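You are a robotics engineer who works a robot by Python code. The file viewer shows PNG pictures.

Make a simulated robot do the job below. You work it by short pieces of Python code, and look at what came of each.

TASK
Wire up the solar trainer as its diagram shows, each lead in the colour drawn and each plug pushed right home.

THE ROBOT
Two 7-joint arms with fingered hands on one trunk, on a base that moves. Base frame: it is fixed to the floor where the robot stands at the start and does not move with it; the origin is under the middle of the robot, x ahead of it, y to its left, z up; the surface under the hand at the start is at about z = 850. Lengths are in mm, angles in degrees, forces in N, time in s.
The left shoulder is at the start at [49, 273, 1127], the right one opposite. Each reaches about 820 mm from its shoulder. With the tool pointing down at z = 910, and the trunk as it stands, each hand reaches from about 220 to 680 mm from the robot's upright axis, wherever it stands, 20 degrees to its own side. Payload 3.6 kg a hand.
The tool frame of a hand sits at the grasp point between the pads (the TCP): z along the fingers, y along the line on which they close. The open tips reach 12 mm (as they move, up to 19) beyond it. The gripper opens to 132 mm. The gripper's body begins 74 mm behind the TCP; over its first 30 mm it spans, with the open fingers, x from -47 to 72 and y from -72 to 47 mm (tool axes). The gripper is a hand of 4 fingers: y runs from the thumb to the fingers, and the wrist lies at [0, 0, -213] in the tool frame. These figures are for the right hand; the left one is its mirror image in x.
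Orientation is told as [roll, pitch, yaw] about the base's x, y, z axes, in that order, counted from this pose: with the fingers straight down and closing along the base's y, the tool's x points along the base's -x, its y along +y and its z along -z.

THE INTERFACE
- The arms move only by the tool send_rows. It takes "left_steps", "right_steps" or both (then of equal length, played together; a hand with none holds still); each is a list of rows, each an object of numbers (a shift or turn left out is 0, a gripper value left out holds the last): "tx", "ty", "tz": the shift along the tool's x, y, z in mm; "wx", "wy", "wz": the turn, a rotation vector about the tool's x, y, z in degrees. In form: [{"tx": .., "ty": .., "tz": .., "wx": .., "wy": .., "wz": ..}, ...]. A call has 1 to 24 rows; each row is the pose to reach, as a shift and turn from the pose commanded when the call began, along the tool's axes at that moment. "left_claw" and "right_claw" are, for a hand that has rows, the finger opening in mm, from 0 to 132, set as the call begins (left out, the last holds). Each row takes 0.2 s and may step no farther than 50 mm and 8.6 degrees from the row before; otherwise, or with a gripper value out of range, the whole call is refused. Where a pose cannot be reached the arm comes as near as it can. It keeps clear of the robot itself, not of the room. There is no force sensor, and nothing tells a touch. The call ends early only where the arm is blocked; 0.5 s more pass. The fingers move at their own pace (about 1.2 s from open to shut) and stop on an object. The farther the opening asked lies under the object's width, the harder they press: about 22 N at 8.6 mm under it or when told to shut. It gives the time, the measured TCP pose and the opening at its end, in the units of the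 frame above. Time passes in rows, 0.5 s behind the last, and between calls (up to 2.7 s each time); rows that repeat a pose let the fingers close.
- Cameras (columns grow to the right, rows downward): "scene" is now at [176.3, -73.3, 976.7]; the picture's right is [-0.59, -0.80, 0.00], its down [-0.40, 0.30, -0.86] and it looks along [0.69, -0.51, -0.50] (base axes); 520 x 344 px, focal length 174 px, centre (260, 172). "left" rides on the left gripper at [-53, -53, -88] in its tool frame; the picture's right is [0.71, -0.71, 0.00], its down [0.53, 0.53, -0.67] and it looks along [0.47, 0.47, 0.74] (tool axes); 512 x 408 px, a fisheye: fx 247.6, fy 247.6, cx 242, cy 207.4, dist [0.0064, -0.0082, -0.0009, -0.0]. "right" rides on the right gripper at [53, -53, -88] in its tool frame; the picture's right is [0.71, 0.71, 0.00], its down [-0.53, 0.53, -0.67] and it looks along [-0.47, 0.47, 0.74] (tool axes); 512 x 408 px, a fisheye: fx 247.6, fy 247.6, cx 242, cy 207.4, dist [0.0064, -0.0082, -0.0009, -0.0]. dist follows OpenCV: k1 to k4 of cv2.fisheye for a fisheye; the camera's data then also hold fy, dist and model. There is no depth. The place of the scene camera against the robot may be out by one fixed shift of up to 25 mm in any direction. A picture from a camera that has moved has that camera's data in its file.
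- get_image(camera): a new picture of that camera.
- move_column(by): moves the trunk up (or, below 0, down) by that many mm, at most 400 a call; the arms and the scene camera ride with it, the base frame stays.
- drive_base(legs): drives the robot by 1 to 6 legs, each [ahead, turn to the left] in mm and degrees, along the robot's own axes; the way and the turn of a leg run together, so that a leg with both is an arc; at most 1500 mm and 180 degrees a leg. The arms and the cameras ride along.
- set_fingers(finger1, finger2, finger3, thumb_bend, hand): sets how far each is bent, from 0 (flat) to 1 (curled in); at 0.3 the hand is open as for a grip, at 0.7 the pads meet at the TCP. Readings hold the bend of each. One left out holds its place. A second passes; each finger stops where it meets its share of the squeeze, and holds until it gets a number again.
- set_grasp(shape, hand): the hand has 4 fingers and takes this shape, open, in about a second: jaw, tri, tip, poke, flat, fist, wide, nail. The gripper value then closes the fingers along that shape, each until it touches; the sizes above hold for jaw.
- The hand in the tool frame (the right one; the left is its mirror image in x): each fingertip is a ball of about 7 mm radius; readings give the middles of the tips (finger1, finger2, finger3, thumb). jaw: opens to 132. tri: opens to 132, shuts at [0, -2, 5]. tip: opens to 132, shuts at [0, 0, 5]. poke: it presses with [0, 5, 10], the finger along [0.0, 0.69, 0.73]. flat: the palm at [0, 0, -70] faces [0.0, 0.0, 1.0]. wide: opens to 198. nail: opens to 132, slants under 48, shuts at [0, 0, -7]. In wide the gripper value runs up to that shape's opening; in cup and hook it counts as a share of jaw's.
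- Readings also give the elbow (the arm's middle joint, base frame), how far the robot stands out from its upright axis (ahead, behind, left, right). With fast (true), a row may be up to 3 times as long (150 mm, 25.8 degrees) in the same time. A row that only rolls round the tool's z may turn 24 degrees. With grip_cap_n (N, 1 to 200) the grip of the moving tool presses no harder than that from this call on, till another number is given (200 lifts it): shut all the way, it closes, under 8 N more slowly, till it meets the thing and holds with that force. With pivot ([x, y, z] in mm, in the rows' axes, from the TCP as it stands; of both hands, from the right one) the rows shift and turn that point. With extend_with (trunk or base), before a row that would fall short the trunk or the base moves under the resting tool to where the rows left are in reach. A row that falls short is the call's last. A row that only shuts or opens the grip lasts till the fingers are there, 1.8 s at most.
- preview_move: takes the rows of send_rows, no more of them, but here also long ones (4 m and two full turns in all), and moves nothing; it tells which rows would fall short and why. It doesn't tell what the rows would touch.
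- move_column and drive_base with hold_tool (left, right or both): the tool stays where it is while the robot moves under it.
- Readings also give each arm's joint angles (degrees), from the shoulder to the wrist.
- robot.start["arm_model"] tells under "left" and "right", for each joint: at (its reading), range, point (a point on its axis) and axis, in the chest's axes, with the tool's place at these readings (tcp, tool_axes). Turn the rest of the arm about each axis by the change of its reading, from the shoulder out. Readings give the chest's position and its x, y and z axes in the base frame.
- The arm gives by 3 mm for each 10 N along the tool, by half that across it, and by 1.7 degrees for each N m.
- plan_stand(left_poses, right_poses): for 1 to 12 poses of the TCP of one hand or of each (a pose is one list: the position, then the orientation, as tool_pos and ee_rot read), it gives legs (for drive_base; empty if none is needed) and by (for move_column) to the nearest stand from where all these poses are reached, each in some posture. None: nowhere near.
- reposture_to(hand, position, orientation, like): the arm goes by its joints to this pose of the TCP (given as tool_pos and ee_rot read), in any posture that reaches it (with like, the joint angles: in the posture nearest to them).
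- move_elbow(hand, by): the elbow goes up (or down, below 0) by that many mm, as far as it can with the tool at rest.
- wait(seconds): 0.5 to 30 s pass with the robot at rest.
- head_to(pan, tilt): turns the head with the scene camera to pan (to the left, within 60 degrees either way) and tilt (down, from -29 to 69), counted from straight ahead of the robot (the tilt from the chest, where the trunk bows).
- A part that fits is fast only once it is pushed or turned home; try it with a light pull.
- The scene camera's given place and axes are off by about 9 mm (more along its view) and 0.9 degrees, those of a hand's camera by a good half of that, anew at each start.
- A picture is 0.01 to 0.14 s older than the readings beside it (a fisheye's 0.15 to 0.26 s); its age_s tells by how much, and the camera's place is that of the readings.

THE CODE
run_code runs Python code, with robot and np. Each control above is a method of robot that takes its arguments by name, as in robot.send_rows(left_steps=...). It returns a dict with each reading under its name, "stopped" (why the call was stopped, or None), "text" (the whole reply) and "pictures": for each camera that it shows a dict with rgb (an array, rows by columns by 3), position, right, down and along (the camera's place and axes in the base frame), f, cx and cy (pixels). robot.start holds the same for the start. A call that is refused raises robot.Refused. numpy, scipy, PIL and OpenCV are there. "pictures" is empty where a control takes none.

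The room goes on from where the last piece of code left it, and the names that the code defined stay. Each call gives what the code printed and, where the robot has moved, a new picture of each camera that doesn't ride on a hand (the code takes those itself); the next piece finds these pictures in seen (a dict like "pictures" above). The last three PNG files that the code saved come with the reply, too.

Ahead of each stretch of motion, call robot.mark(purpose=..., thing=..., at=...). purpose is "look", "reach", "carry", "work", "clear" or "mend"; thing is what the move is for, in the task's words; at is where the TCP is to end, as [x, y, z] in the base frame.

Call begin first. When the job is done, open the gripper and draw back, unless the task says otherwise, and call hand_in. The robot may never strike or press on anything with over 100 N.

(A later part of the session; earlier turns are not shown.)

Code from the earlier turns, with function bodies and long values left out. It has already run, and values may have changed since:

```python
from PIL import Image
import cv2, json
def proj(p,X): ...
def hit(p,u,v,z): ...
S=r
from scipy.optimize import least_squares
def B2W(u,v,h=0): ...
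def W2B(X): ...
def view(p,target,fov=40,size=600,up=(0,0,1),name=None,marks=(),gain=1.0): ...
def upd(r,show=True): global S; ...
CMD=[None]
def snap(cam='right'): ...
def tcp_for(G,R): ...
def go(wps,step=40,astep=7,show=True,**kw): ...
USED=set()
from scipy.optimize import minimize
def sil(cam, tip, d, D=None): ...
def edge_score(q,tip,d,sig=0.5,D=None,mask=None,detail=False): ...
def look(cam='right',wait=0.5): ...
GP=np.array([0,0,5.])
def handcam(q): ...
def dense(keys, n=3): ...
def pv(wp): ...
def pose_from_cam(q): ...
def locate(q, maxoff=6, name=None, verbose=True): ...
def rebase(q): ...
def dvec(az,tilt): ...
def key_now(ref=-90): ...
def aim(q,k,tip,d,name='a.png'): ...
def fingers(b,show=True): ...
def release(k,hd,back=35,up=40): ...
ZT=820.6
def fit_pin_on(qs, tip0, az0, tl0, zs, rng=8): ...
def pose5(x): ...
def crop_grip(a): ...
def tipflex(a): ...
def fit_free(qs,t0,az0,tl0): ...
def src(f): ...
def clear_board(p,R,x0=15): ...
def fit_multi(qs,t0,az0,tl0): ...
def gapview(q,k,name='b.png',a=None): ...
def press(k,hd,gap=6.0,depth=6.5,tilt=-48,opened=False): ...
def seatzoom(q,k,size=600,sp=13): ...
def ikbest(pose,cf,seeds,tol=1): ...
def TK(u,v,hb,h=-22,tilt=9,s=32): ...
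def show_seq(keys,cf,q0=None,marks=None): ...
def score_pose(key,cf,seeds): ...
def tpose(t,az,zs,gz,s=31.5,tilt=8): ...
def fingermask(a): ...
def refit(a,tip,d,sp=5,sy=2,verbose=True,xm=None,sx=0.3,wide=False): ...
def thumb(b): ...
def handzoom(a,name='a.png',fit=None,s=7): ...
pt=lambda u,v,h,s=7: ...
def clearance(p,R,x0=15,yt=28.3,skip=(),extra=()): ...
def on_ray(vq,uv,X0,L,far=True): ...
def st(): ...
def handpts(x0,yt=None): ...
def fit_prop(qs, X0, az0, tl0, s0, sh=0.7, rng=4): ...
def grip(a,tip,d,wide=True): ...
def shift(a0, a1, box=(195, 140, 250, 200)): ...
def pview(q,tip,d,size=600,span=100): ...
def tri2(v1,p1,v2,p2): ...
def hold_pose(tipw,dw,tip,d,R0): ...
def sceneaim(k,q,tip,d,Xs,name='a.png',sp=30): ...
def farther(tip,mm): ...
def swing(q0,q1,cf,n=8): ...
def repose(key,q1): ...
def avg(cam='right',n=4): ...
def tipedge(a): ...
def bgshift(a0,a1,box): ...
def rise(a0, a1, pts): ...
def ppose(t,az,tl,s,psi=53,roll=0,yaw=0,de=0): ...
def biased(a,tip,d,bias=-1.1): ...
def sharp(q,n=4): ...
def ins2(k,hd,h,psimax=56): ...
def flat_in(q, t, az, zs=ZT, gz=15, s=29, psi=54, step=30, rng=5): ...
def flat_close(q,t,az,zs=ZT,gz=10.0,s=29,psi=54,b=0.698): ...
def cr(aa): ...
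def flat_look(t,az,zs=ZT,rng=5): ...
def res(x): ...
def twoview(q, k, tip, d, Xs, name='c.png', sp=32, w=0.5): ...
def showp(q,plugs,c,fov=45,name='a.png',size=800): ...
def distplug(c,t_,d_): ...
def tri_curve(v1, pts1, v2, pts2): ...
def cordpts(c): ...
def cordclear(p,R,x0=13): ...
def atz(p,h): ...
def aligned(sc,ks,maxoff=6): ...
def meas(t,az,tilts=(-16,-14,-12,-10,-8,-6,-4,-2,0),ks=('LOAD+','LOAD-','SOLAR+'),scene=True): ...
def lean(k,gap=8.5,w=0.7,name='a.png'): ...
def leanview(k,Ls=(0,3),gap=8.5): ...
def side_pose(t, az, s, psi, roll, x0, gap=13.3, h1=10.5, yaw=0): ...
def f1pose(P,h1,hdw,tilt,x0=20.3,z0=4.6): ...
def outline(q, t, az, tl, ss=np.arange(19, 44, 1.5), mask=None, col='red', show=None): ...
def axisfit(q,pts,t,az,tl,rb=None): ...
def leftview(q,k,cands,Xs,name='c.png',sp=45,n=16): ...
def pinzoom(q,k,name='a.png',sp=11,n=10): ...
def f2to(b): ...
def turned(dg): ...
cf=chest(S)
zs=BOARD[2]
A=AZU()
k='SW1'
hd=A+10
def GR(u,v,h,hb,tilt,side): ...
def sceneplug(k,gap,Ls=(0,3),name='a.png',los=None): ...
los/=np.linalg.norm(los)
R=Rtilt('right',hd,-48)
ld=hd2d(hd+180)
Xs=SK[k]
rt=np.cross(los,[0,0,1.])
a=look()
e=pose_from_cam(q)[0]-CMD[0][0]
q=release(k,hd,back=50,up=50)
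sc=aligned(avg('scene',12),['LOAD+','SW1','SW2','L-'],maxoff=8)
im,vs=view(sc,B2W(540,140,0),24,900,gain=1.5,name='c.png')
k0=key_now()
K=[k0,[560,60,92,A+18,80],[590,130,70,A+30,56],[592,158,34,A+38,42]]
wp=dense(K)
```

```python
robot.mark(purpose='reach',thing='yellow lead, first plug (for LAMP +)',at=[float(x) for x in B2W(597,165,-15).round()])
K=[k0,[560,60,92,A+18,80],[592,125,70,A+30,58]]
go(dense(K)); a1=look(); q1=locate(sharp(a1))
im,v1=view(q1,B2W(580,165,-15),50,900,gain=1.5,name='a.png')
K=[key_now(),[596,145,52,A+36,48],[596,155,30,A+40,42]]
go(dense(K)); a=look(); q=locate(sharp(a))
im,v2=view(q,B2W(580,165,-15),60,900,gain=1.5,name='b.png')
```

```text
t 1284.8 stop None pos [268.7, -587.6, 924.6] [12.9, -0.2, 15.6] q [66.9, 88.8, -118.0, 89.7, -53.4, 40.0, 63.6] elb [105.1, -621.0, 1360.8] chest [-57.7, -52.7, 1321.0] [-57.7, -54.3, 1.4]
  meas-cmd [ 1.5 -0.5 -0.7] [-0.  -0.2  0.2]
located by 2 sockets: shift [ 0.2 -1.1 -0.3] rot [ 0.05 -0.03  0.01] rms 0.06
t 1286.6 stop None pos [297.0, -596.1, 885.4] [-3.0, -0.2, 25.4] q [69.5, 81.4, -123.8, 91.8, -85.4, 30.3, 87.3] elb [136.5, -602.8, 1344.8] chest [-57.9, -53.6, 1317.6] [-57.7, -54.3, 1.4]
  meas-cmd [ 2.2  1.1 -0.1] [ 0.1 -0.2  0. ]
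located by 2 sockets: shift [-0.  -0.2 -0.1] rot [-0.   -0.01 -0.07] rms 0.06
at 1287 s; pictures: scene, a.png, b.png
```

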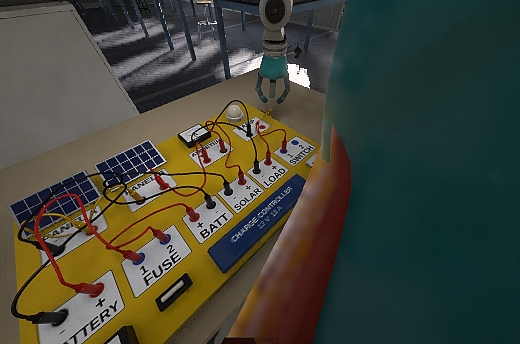

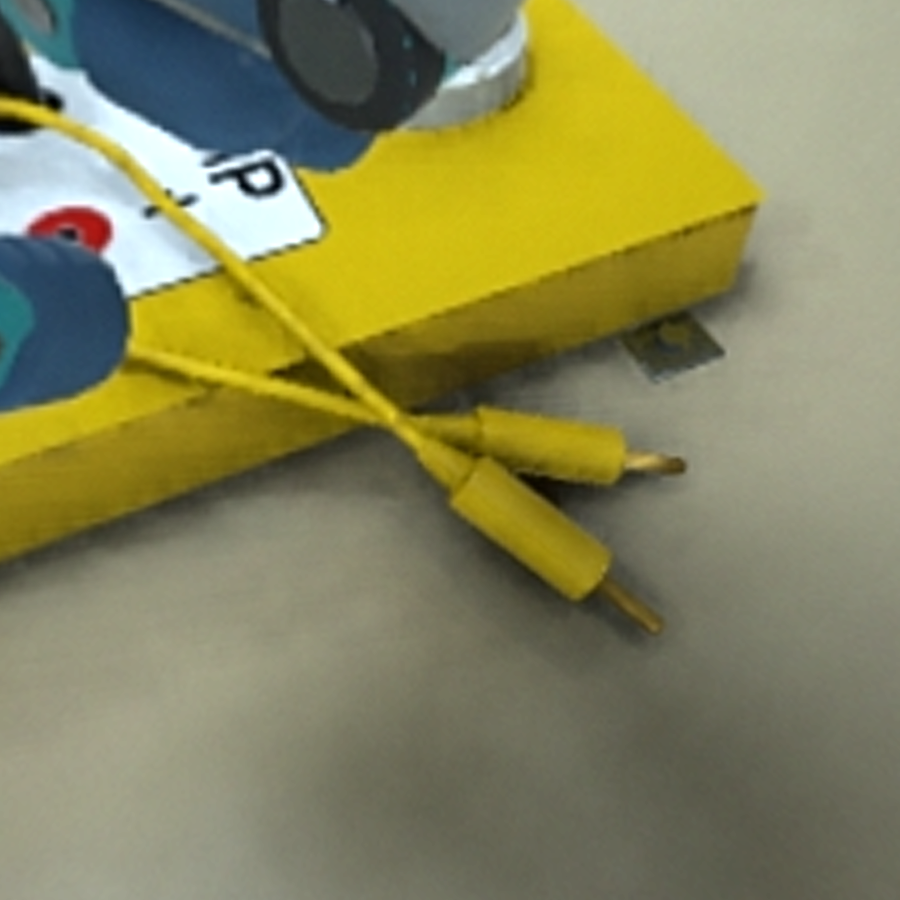

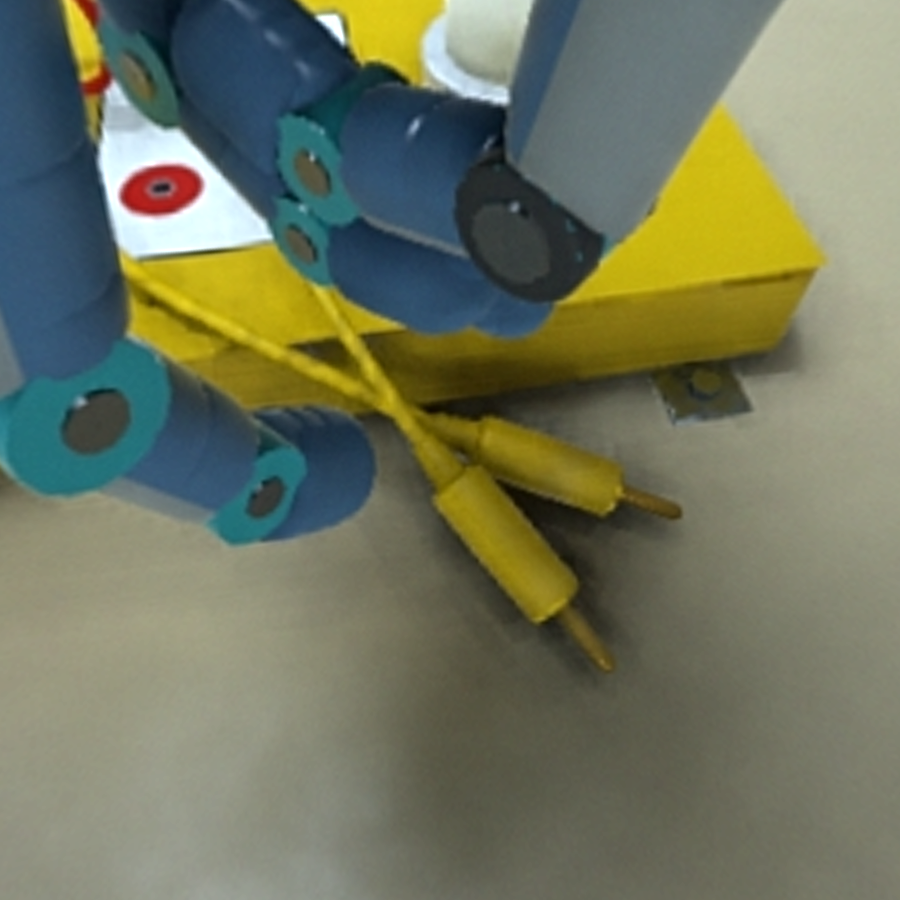

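```python
m1,m=fingermask(a1),fingermask(a); YP=[]
for (t1p,t2p,r1p,r2p) in (((661,630),(610,670),(468,480),(460,487)),((686,466),(682,514),(480,430),(484,440))):
    Pt=tri2(v1,t1p,v2,t2p); Pr=tri2(v1,r1p,v2,r2p); dd=(Pt-Pr)/np.linalg.norm(Pt-Pr); az0=np.degrees(np.arctan2(dd[1],dd[0])); tl0=np.degrees(np.arcsin(-dd[2]))
    print(W2B(Pt).round(1),W2B(Pr).round(1),np.linalg.norm(Pt-Pr).round(1),round(az0-A,1),round(tl0,1))
    o=fit_free([(q,m,1.0),(q1,m1,1.0)],Pt,az0,tl0); YP.append(o)
    fit_pin_on([(q,m,1.0),(q1,m1,1.0)],*o,ZT,rng=2)
showp(q,YP,B2W(595,175,-20),fov=36,name='a.png',size=800); showp(q1,YP,B2W(595,175,-20),fov=28,name='b.png',size=800)
for p1_,p2_ in (((405,428),(397,408)),((330,355),(335,315)),((310,395),(290,358))):
    print(W2B(tri2(v1,p1_,v2,p2_)).round(1))
```

```text
[627.9 186.4 -26. ] [587.9 165.4 -16.3] 46.2 27.7 12.0
  two-view: tip [626.6 187.1 -27.8] heading 34.0 tilt 24.2 axis over table at s=32 15.2 score 119.1
  tip [626.1 187.3 -28.7] heading 34.3 tilt 24.9 score 118.8
[598.4 211.8 -25.9] [578.8 172.5 -14.6] 45.3 63.5 14.4
  two-view: tip [598.3 211.6 -26.3] heading 65.4 tilt 15.0 axis over table at s=32 11.8 score 127.4
  tip [597.1 212.3 -28.3] heading 66.2 tilt 15.6 score 126.5
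[582.7 154.5   3.7]
[572.7 145.7  18.7]
[584.8 138.   24.2]
at 1287 s; pictures: a.png, b.png
```

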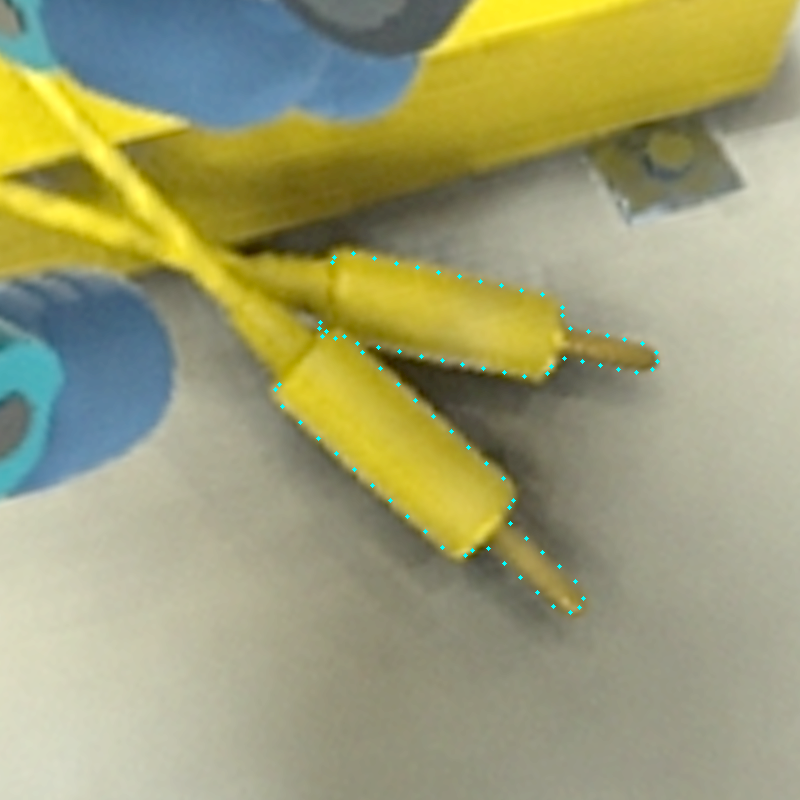

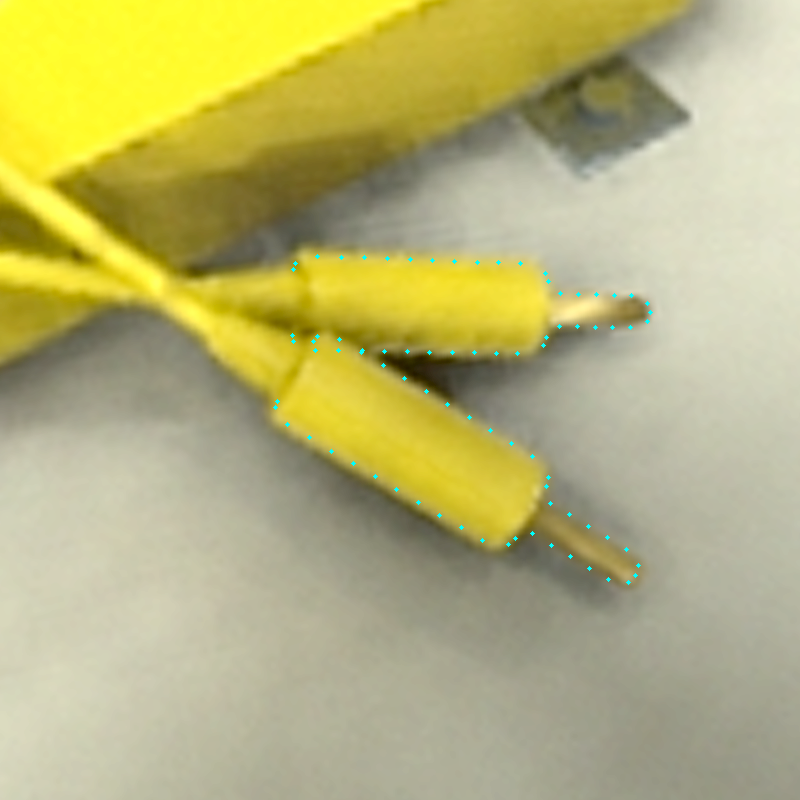

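```python
t,az,tl=B2W(626.4,187.2,-28.1),A+34,24.5; tBp,azB,tlB=B2W(597.7,212,-27.5),A+66,15.3
r=upd(robot.set_fingers(finger1=0.655,finger3=0.655,finger2=0.86,hand='right'),False); print(r['right_fingertips'],r['right_bend'])
rebase(q); p_,R_=ppose(t,az,tl,28,psi=65,de=-1.2); p_=p_+0.6*R_[:,0]; print(W2B(p_+R_@GP).round(1),clearance(p_,R_,x0=14.5))
e_=R_@np.array([0,np.cos(np.radians(65)),np.sin(np.radians(65))])
go([(p_-12*e_+[0,0,4],R_)],step=20)
a=look(); q=locate(sharp(a)); m=fingermask(a); pos,R=pose_from_cam(q); print('G',W2B(pos+R@GP).round(1))
t,az,tl=fit_pin_on([(q,m,1.0),(q1,m1,0.7)],t,az,tl,ZT,rng=2)
showp(q,[(t,az,tl),(tBp,azB,tlB)],t-25*dvec(az,tl),fov=45,name='a.png',size=700)
```

```text
[[15.4, 0.2, 5.2], [0.0, -5.1, -11.1], [-15.4, -0.4, 4.9], [0.5, 22.2, -35.6]] [0.65, 0.81, 0.65, 1.0]
[605.2 172.2 -17.6] [('table', (4.8, 'f1')), ('board', (13.1, 'f2')), ('lamp', (64.3, 'palm'))]
t 1289.4 stop None pos [309.4, -614.0, 852.4] [-0.4, -0.1, 19.7] q [60.8, 76.1, -117.3, 78.5, -69.7, 31.2, 75.5] elb [147.3, -601.0, 1307.6] chest [-58.0, -53.5, 1317.8] [-57.6, -54.3, 1.4]
  meas-cmd [-1.5  1.3 -0.4] [ 0.1 -0.1  0.3]
located by 1 sockets: shift [ 0.1 -0.3 -0.9] rot [ 0.04 -0.03 -0.04] rms 0.03
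G [609.4 173.6  -3.6]
  tip [627.1 187.6 -28.5] heading 31.1 tilt 19.3 score 83.3
at 1290 s; pictures: scene, a.png
```

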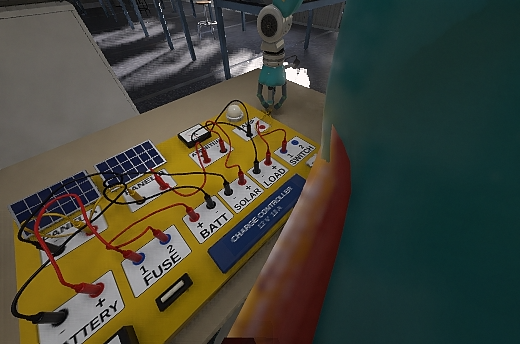

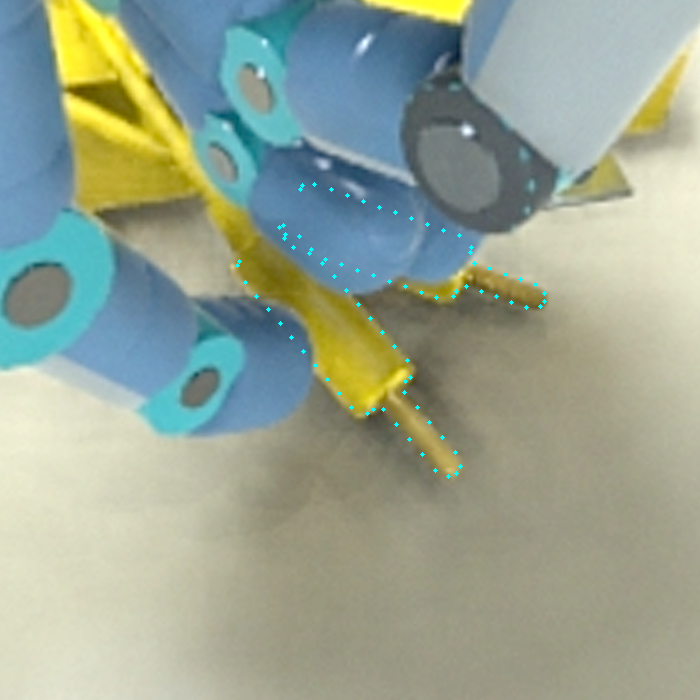

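```python
t,az,tl=B2W(627.0,187.5,-28.3),A+31.6,20.3
rebase(q); p_,R_=ppose(t,az,tl,28,psi=65,de=-1.3); p_=p_+1.6*R_[:,0]; print(W2B(p_+R_@GP).round(1),clearance(p_,R_,x0=15))
e_=R_@np.array([0,np.cos(np.radians(65)),np.sin(np.radians(65))])
go([(p_-7*e_+[0,0,1],R_),(p_,R_)],step=6)
qq=locate(snap('right'),verbose=False); pos,R=pose_from_cam(qq); print('G',W2B(pos+R@GP).round(1)); Image.fromarray(cr(qq)).save('a.png')
fingers(0.69)
a=look(); q=locate(sharp(a)); pos,R=pose_from_cam(q); print('G',W2B(pos+R@GP).round(1),tipedge(a),S['right_fingertips'])
tip,d=R.T@(t-pos),R.T@dvec(az,tl); T1,D1=grip(sharp(a),tip,d,wide=True)
```

```text
[605.1 172.1 -19.8] [('table', (2.6, 'f1')), ('board', (7.6, 'f2')), ('lamp', (57.9, 'palm'))]
t 1291.4 stop None pos [309.3, -610.0, 836.7] [-4.7, 0.2, 16.9] q [63.2, 72.6, -123.4, 79.7, -79.6, 26.8, 91.3] elb [160.9, -591.1, 1303.0] chest [-57.9, -53.5, 1317.8] [-57.6, -54.3, 1.4]
  meas-cmd [0.2 0.2 1.1] [-0.1  0.2 -0.1]
G [605.5 173.  -18.8]
  tips [9.8, 0.2, 6.0] [-9.7, 0.0, 5.5]
located by 1 sockets: shift [-1.1 -0.9 -0.6] rot [ 0.04  0.04 -0.07] rms 0.03
G [605.5 172.8 -18.9] (248, 308) [[9.8, 0.2, 6.0], [0.4, -4.9, -11.4], [-9.7, 0.0, 5.5], [0.5, 22.2, -35.6]]
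  refit along,delta,x,psi,yaw [27.9 -0.1  0.1 62.8  0. ] tip [  0.1 -24.9  17.7] score 39.5
  along 27.9 offset x 0.1 dpinch 0.1 psi 63.0 tips [9.8, 0.2, 6.0] [-9.7, 0.0, 5.5] half 9.75
at 1293 s; pictures: scene, a.png, b.png
```

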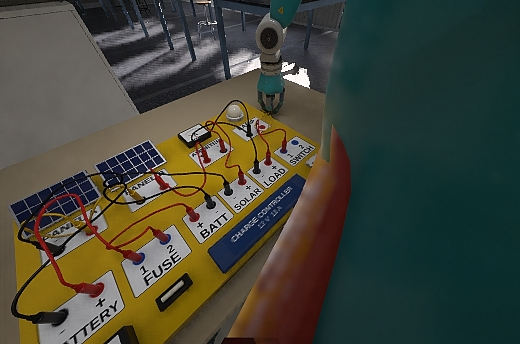

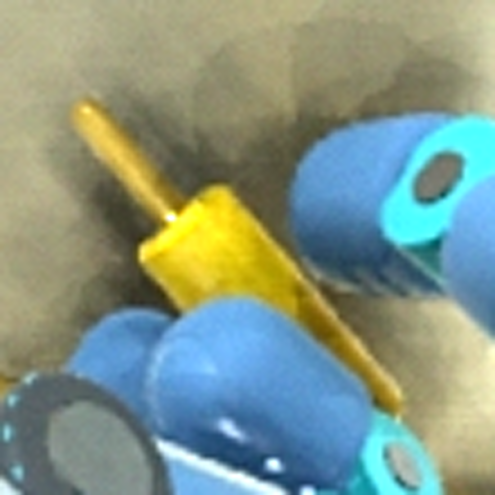

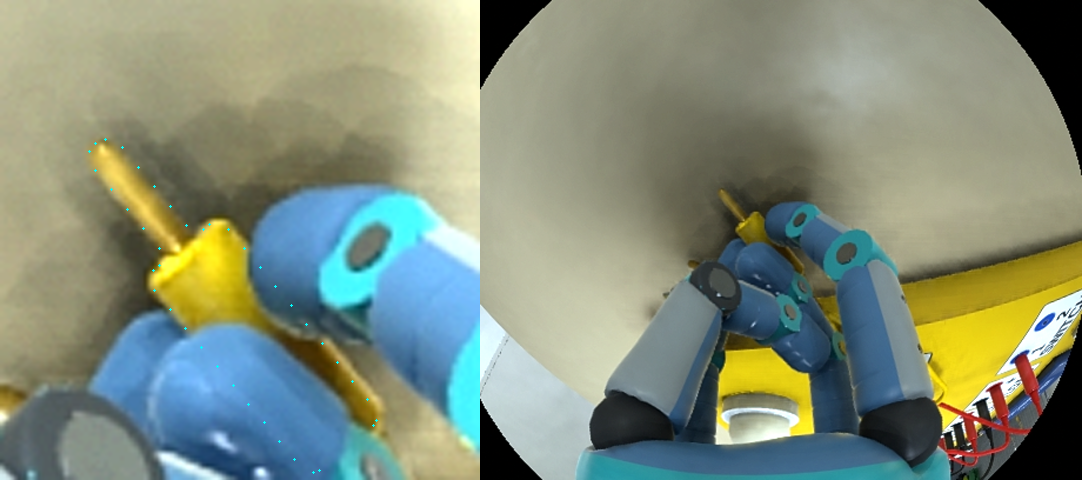

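```python
fingers(0.665,False)
p_,R_=CMD[0]; go([(p_+2.0*e_-0.6*dvec(az,tl),R_)],step=4,show=False)
fingers(0.69)
a=look(); q=locate(sharp(a)); pos,R=pose_from_cam(q); print('G',W2B(pos+R@GP).round(1),tipedge(a),S['right_fingertips'])
T1,D1=grip(sharp(a),T1-2*(R.T@e_),D1,wide=True)
```

```text
tips [9.8, 0.1, 5.8] [-11.2, -0.7, 6.9]
located by 1 sockets: shift [ 0.4 -0.2 -1. ] rot [ 0.03 -0.05 -0.03] rms 0.03
G [604.8 172.4 -20.6] (245, 309) [[9.8, 0.1, 5.8], [-0.2, -6.0, -9.9], [-9.7, 0.0, 6.7], [0.5, 22.2, -35.6]]
  refit along,delta,x,psi,yaw [28.1 -0.8 -0.1 63.8 -0.5] tip [ -0.3 -25.6  16.7] score 39.3
  along 28.1 offset x -0.1 dpinch -0.9 psi 64.0 tips [9.8, 0.1, 5.8] [-9.7, 0.0, 6.7] half 9.75
at 1297 s; pictures: scene, b.png
```

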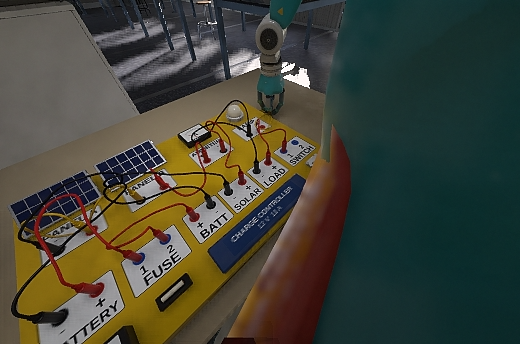

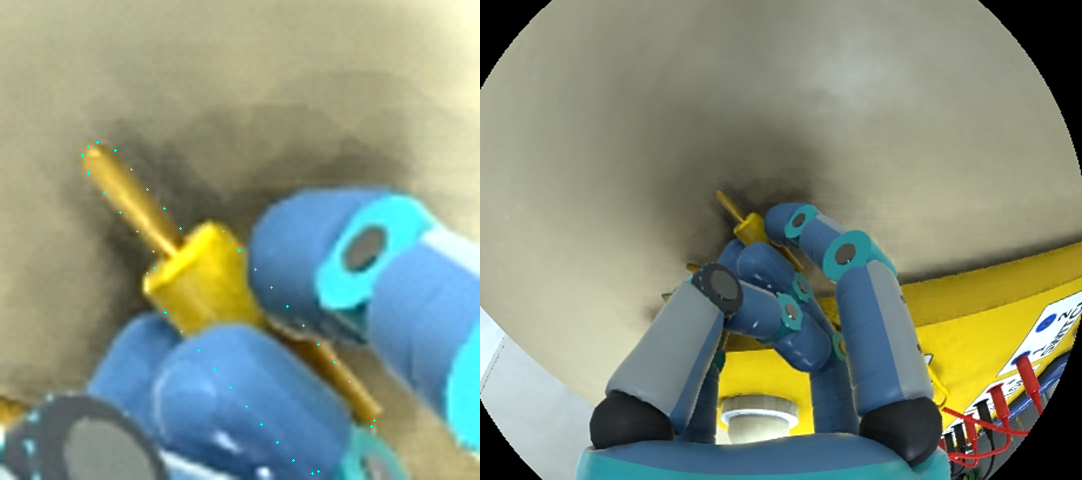

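```python
TIP,DIR=T1,D1; k='L+'; hd=A+10
rebase(q); k0=key_now(-70); print(np.round(k0,1))
K=[k0,[604,171,10,A+30,45],[580,148,50,A+22,68],[524,115,60,A+12,99]]
wp=dense(K)+[ins2(k,hd,14,64)]; show_seq(K,cf); ok=pv(wp)
print(min((clearance(*w,x0=11)[0][1][0],clearance(*w,x0=11)[0]) for w in wp[1:]),[min(cordclear(*w)[i][1] for w in wp) for i in (0,1)],clearance(wp[-1][0]-[0,0,22],wp[-1][1],x0=11))
if ok:
    robot.mark(purpose='carry',thing='yellow lead plug to LAMP +',at=[float(x) for x in wp[-1][0].round()])
    go(wp,step=30,astep=6)
    a=look(); q=locate(sharp(a)); T1,D1=grip(sharp(a),TIP,DIR,wide=True); Xs=aim(q,k,T1,D1,'a.png'); T2,D2=twoview(q,k,T1,D1,Xs)
```

```text
[604.8 172.4 -20.6 -73.1  40.4]
    [604 171  10 -75  45] [  53   79 -103   81  -79   37   84] min|q6| 35 step 5 err 0 margin 42 elbow [652  -3 455]
    [580 148  50 -83  68] [ 45  83 -91  75 -45  52  59] min|q6| 40 step 10 err 0 margin 47 elbow [670 -25 455]
    [524 115  60 -93  99] [ 30  77 -80  63 -14  70  43] min|q6| 55 step 7 err 0 margin 45 elbow [671 -42 402]
  preview 12 rows: every row is in reach
(28.7, ('board', (28.7, 'thumb'))) [129.3, 40.4] [('board', (6.7, 'thumb')), ('table', (21.8, 'camera')), ('lamp', (35.3, 'f3'))]
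t 1300.2 stop None pos [274.2, -498.6, 893.1] [63.6, -0.1, -4.6] q [31.1, 69.5, -87.2, 54.2, -2.1, 77.3, 35.5] elb [97.7, -604.7, 1216.7] chest [-58.1, -53.6, 1317.8] [-57.6, -54.3, 1.4]
  meas-cmd [-0.3  1.2 -1.7] [-0.3 -0.5 -0.1]
located by 1 sockets: shift [-1.4  0.6 -1.8] rot [ 0.06 -0.    0.01] rms 0.03
  refit along,delta,x,psi,yaw [28.2 -4.5  0.3 68.2 -2.7] tip [ -1.  -27.9  11.3] score 41.0
  along 28.2 offset x 0.3 dpinch -4.0 psi 68.0 tips [8.8, -0.5, 6.0] [-7.7, -0.1, 5.3] half 8.25
pin - hole [-0.39 -3.92 12.11] lean [ 2.3 -4.9]
  scene shifted [-5.6 -1.8  0. ]
  two views [28.5 -4.1 -0.6 75.9 -1. ] pin-hole [-0.6 -7.2 12.9] lean [ -0.  -12.3]
at 1303 s; pictures: scene, b.png, a.png, c.png
```

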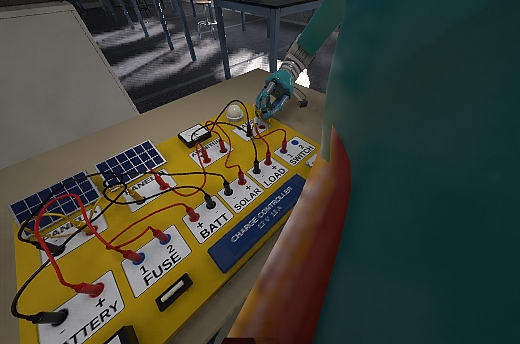

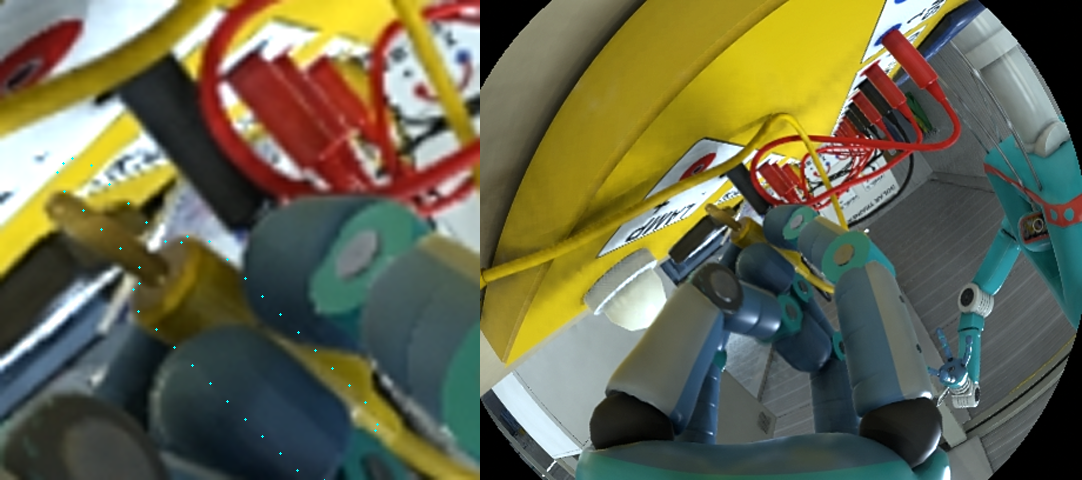

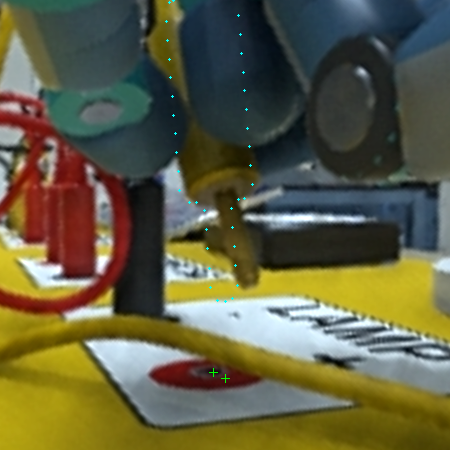

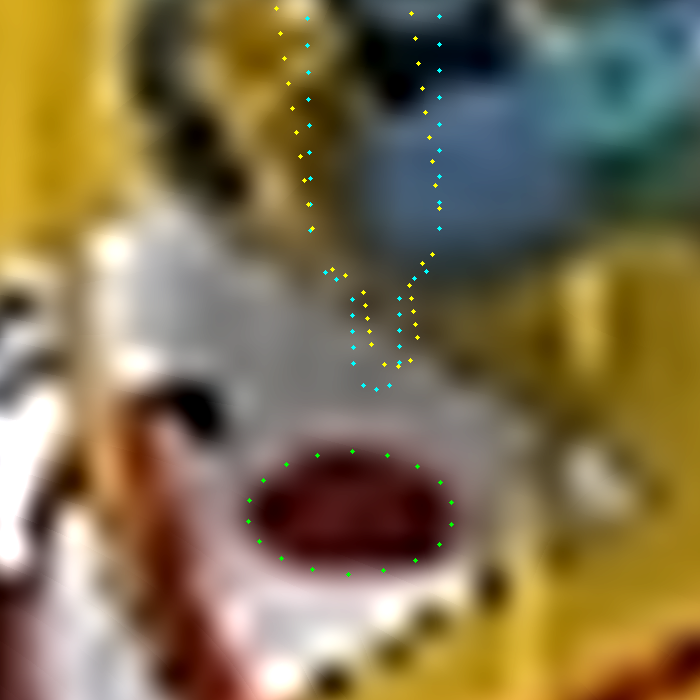

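```python
q10=sharp(q,12); pos,R=pose_from_cam(q); Gw=pos+R@GP
im,vh=view(q10,Gw+[0,0,-3],42,900,gain=2.6); im=(255*(im/255.)**0.75).astype(np.uint8); Image.fromarray(im).save('a.png')
sc=aligned(avg('scene',20),['L+','L-'],maxoff=8); im,vs=view(sc,Gw,11,900,gain=1.7,name='b.png')
im,vh2=view(q10,B2W(490,100,35),80,900,gain=2.0,name='c.png')
print(S['right_fingertips'],S['right_bend'],W2B(Gw).round(1),proj(vh,Gw).round(),proj(vs,Gw).round())
```

```text
L+ [-5.6 -1.8  0. ]
[[8.8, -0.5, 6.0], [-0.6, -4.8, -9.8], [-7.7, -0.1, 5.3], [0.5, 22.2, -35.6]] [0.68, 0.81, 0.69, 1.0] [500.3 108.5  39.8] [450. 420.] [450. 450.]
at 1303 s; pictures: a.png, b.png, c.png
```

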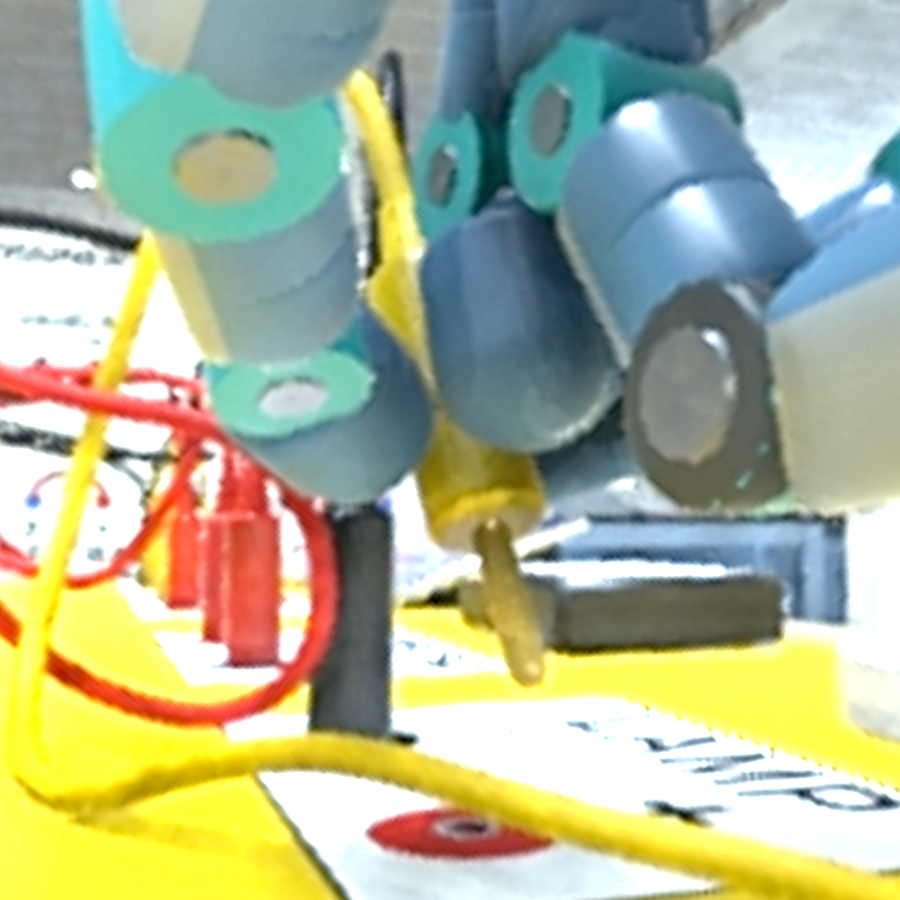

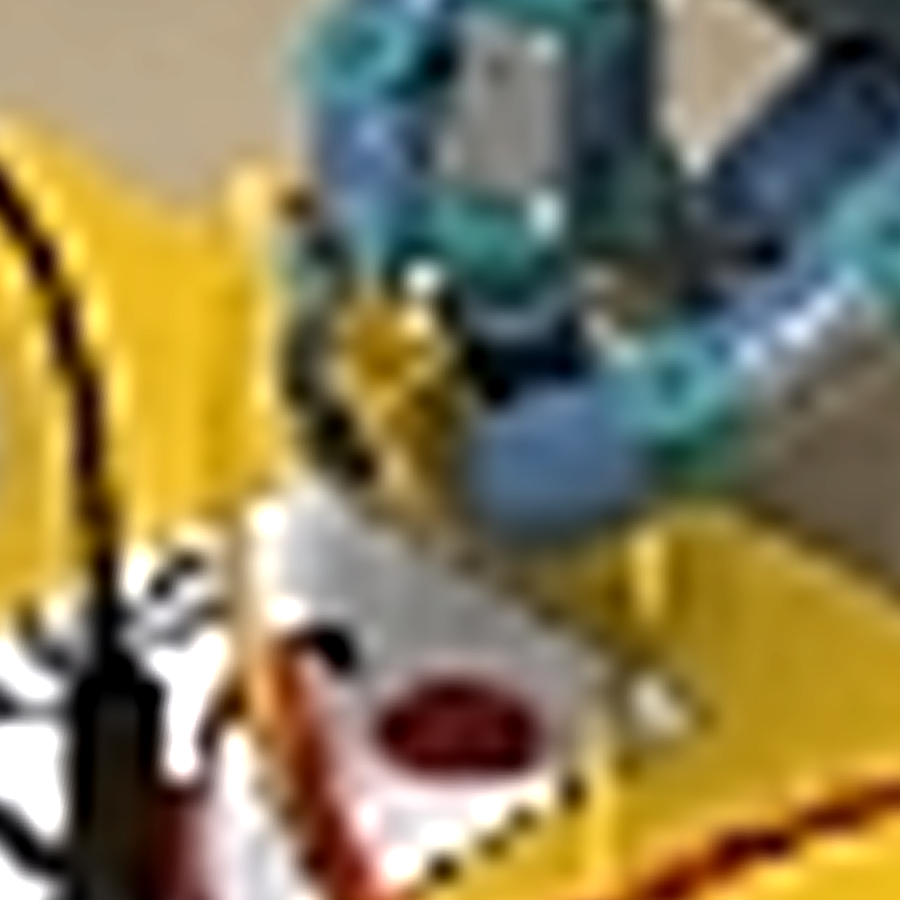

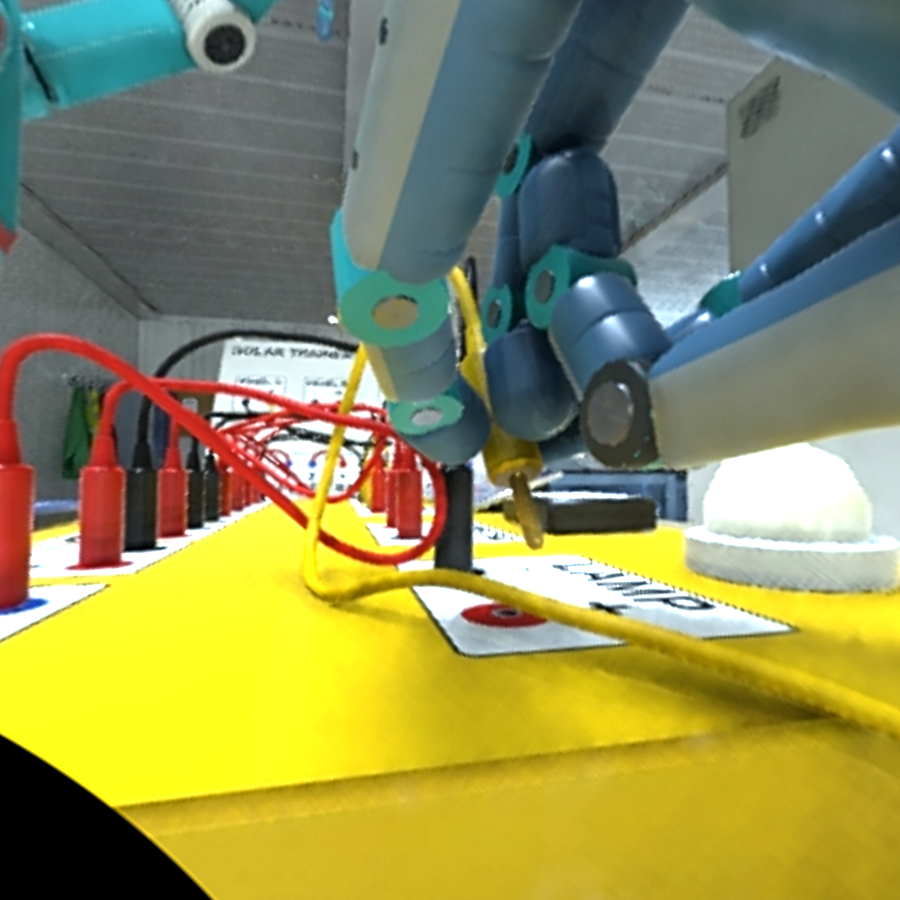

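```python
robot.mark(purpose='mend',thing='yellow plug tilted in the pinch over LAMP +',at=[float(x) for x in CMD[0][0].round()])
fingers(0.705)
a=look(); q=locate(sharp(a,10)); pos,R=pose_from_cam(q); Gw=pos+R@GP
im,vh=view(q,Gw+[0,0,-3],42,900,gain=2.6); im=(255*(im/255.)**0.75).astype(np.uint8); Image.fromarray(im).save('a.png')
sc=aligned(avg('scene',20),['L+'],maxoff=8); im,vs=view(sc,Gw+[0,0,-10],10,900,gain=1.7,name='b.png')
print(S['right_fingertips'],S['right_bend'],W2B(Gw).round(1))
```

```text
tips [7.9, 0.4, 5.7] [-8.9, 0.0, 7.1]
located by 1 sockets: shift [-0.8  0.1 -1.7] rot [ 0.05 -0.02  0.01] rms 0.02
L+ [-5.6 -1.9  0. ]
[[7.9, 0.4, 5.7], [-0.6, -4.8, -9.8], [-8.9, 0.0, 7.1], [0.5, 22.2, -35.6]] [0.69, 0.8, 0.67, 1.0] [500.5 109.3  39.9]
at 1305 s; pictures: scene, a.png, b.png
```

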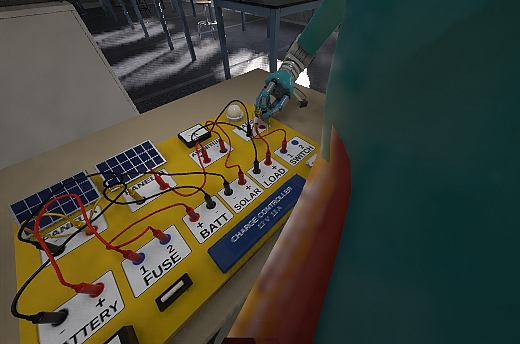

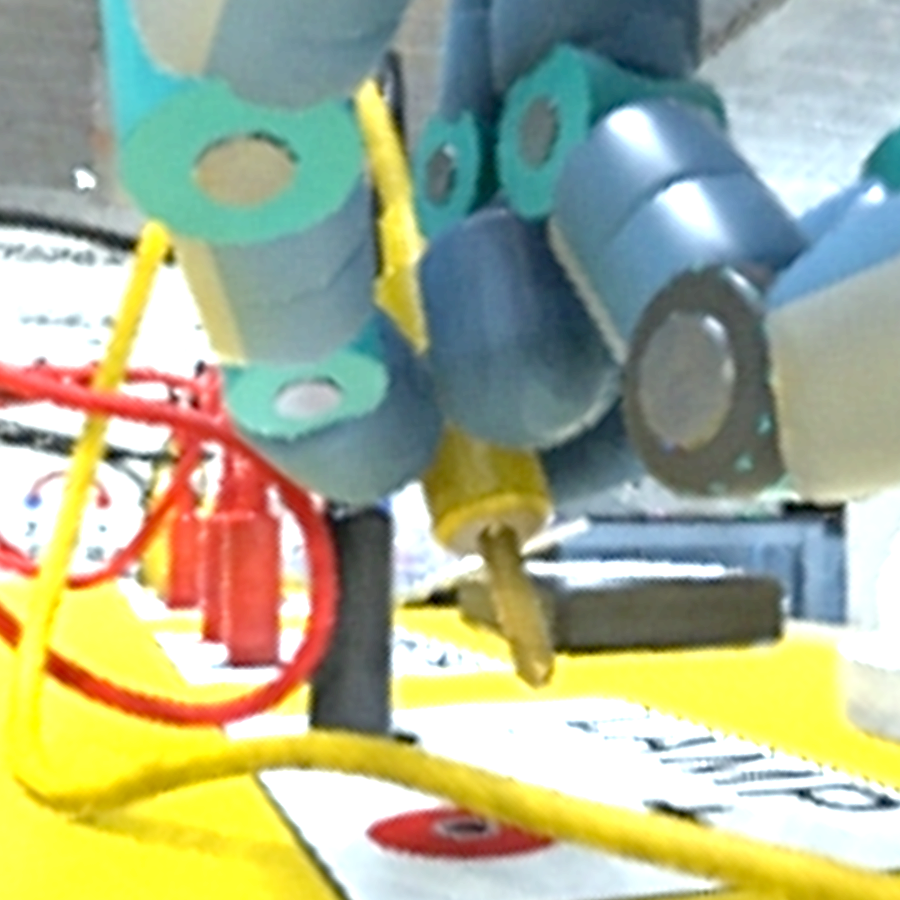

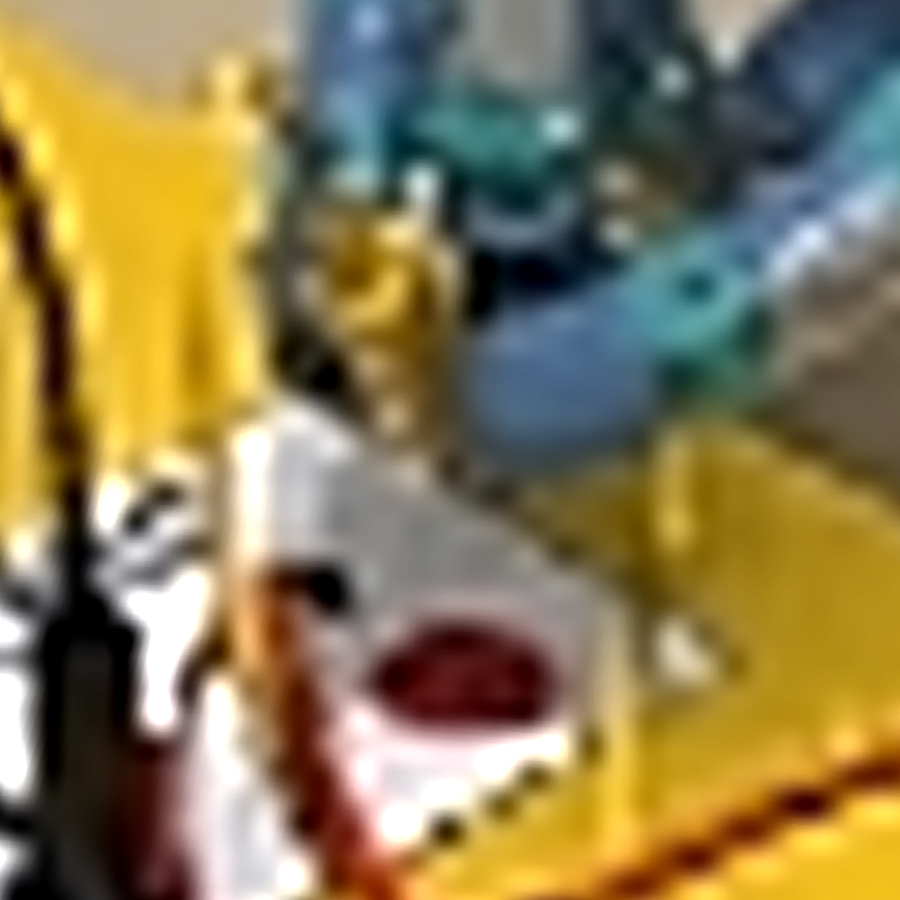

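```python
qt=handcam(q); m=fingermask(q); xm=-0.5
def fitwide(q,mu,sg,starts,sc=None,w=0.4):
    pos,R=pose_from_cam(q); m=fingermask(q); s_=np.array([.6,.6,.3,2,1.5]); out=[]
    def cost(y,sig):
        x=mu+y*s_; t_,d_=pose5(x); c=-edge_score(q,pos+R@t_,R@d_,sig,None,m)+0.35*np.sum(((x-mu)/sg)**2)
        if sc is not None: c-=w*edge_score(sc,pos+R@t_,R@d_,sig*0.7,None,None)
        return c
    for x0 in starts:
        y=(np.array(x0,float)-mu)/s_
        for sig in (1.0,0.4): r=minimize(cost,y,args=(sig,),method='Nelder-Mead',options=dict(initial_simplex=y+np.vstack([0*y,np.eye(5)*1.0]),xatol=.03,fatol=.004,maxfev=500)); y=r.x
        out.append((r.fun,mu+y*s_))
    out.sort(key=lambda o:o[0])
    for f_,x in out[:6]: print(round(-f_,1),x.round(1),pose5(x)[0].round(1))
    return out[0][1]
# start from the picked points
def picks(x):
    t_,d_=pose5(x); tw,dw=pos+R@t_,R@d_
    return np.r_[(proj(vh,tw)-[540,686])/3,(proj(vh,tw-16.04*dw)-[494,528])/3,(proj(vh,tw-55*dw)-[401,240])[0]/6,(x[2]-xm)/0.5,(x[1]+4.5)/1.5,x[4]/4]
s0=least_squares(picks,[28,-4,0,90,0]); print(s0.x.round(1),s0.fun.round(1))
mu=s0.x.copy(); mu[2]=xm; mu[4]=0
x=fitwide(q,mu,np.array([2,2,0.6,10,4]),[s0.x+dx for dx in ([0,0,0,0,0],[0,0,0,5,2],[0,0,0,-5,-2],[0,1.5,0,3,0],[0,-1.5,0,-3,0])])
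T1,D1=pose5(x); tw,dw=pos+R@T1,R@D1; print('tip',W2B(tw).round(1),'lean',np.degrees(np.arccos(-dw[2])).round(1))
ims=[]
for qq,fov in ((q,34),(sc,8)):
    im,vq=view(qq,tw-22*dw,fov,700,gain=2.4 if qq is q else 1.6); im=(255*(im/255.)**0.8).astype(np.uint8)
    for u,v in proj(vq,sil(qq['position'],tw,dw)[0]): cv2.circle(im,(int(round(u)),int(round(v))),2,(0,255,255),-1)
    n1=np.cross(dw,[0,0,1.]); n1/=np.linalg.norm(n1); n2=np.cross(dw,n1)
    for th in np.radians(np.arange(0,360,20)):
        u,v=proj(vq,tw-16.04*dw+5.0*(n1*np.cos(th)+n2*np.sin(th))); cv2.circle(im,(int(round(u)),int(round(v))),1,(255,0,0),-1)
    ims.append(im)
Image.fromarray(np.hstack(ims)).save('a.png')
```

```text
[29.4 -2.  -0.2 93.4 -0.1] [ 0.2  0.4 -0.  -0.6  0.5  0.6  1.7 -0. ]
44.5 [29.2 -1.3 -1.  84.8 -4.1] [ -3.1 -29.1   6.3]
44.2 [29.9 -2.2 -0.5 87.4 -2.5] [ -1.8 -29.9   4.2]
44.1 [29.7 -1.9 -0.7 86.9 -2.8] [ -2.2 -29.8   4.7]
42.8 [29.3 -1.1 -0.8 95.7  1.7] [  0.1 -29.    1. ]
42.8 [29.3 -1.2 -0.8 95.8  1.8] [  0.2 -29.1   0.9]
tip [511.6 114.4  13.2] lean 21.6
at 1305 s; pictures: a.png
```

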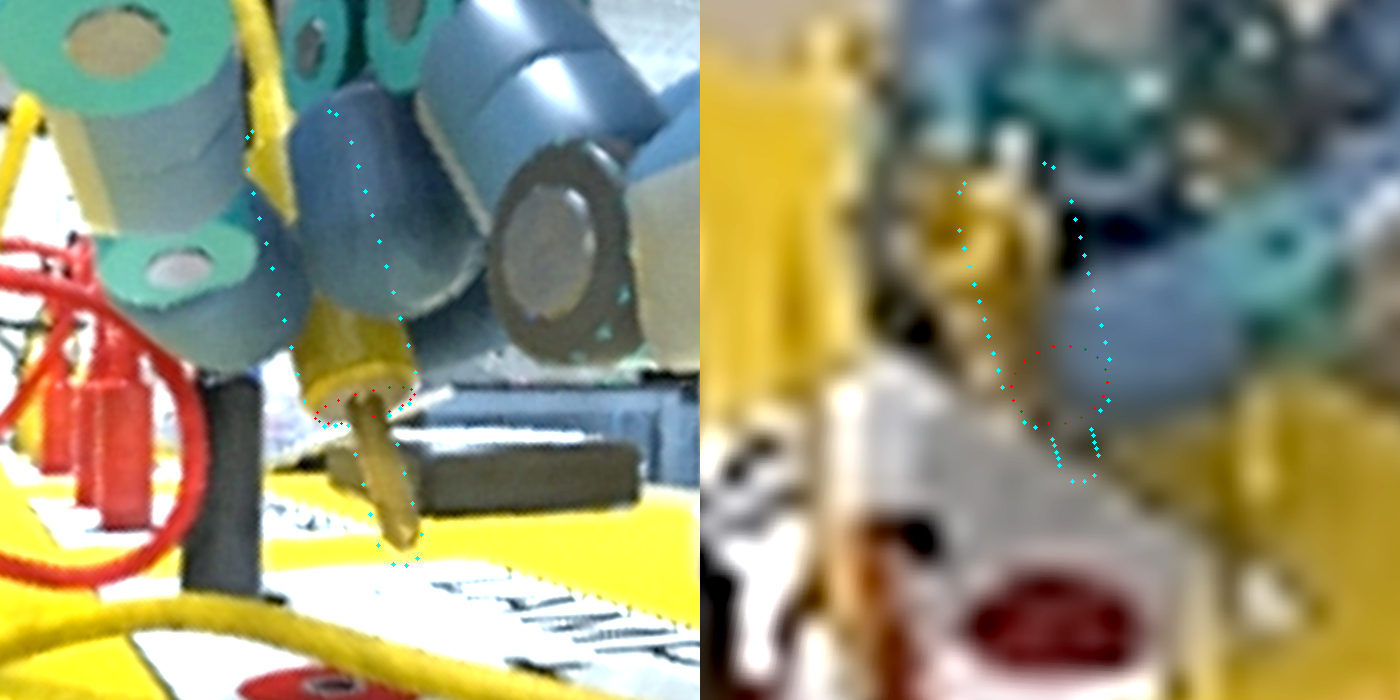

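```python
def showfit(x,name='a.png',fovs=(34,8)):
    T1,D1=pose5(x); tw,dw=pos+R@T1,R@D1; print(np.round(x,1),'tip',W2B(tw).round(1),'lean',np.degrees(np.arccos(-dw[2])).round(1)); ims=[]
    for qq,fov in ((q,fovs[0]),(sc,fovs[1])):
        im,vq=view(qq,Gw+[0,0,-5],fov,700,gain=2.4 if qq is q else 1.6); im=(255*(im/255.)**0.8).astype(np.uint8)
        for u,v in proj(vq,sil(qq['position'],tw,dw)[0]): cv2.circle(im,(int(round(u)),int(round(v))),2,(0,255,255),-1)
        n1=np.cross(dw,[0,0,1.]); n1/=np.linalg.norm(n1); n2=np.cross(dw,n1)
        for s_,r_ in ((16.04,4.9),(46.4,5.7),(59,2.0)):
            for th in np.radians(np.arange(0,360,20)):
                u,v=proj(vq,tw-s_*dw+r_*(n1*np.cos(th)+n2*np.sin(th))); cv2.circle(im,(int(round(u)),int(round(v))),1,(255,0,0),-1)
        ims.append(im)
    Image.fromarray(np.hstack(ims)).save(name)
def picks(x):
    t_,d_=pose5(x); tw,dw=pos+R@t_,R@d_
    return np.r_[(proj(vh,tw-2.0*dw)-[534,668])/3,(proj(vh,tw-16.04*dw)-[494,530])/3,(proj(vh,tw-57*dw)-[398,212])/[5,15],(proj(vs,tw-46.4*dw)-[385,278])/12,(x[2]-xm)/0.6,(x[1]+4)/2,x[4]/5]
s0=least_squares(picks,[28,-4,0,90,0]); print(s0.fun.round(1)); showfit(s0.x)
```

```text
[ 0.2 -0.2 -0.2  0.2  0.3  0.5  0.8 -0.5  0.   1.5  0.2]
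[29.7 -1.  -0.5 95.8  0.8] tip [516.9 112.3  15.4] lean 32.3
at 1305 s; pictures: a.png
```

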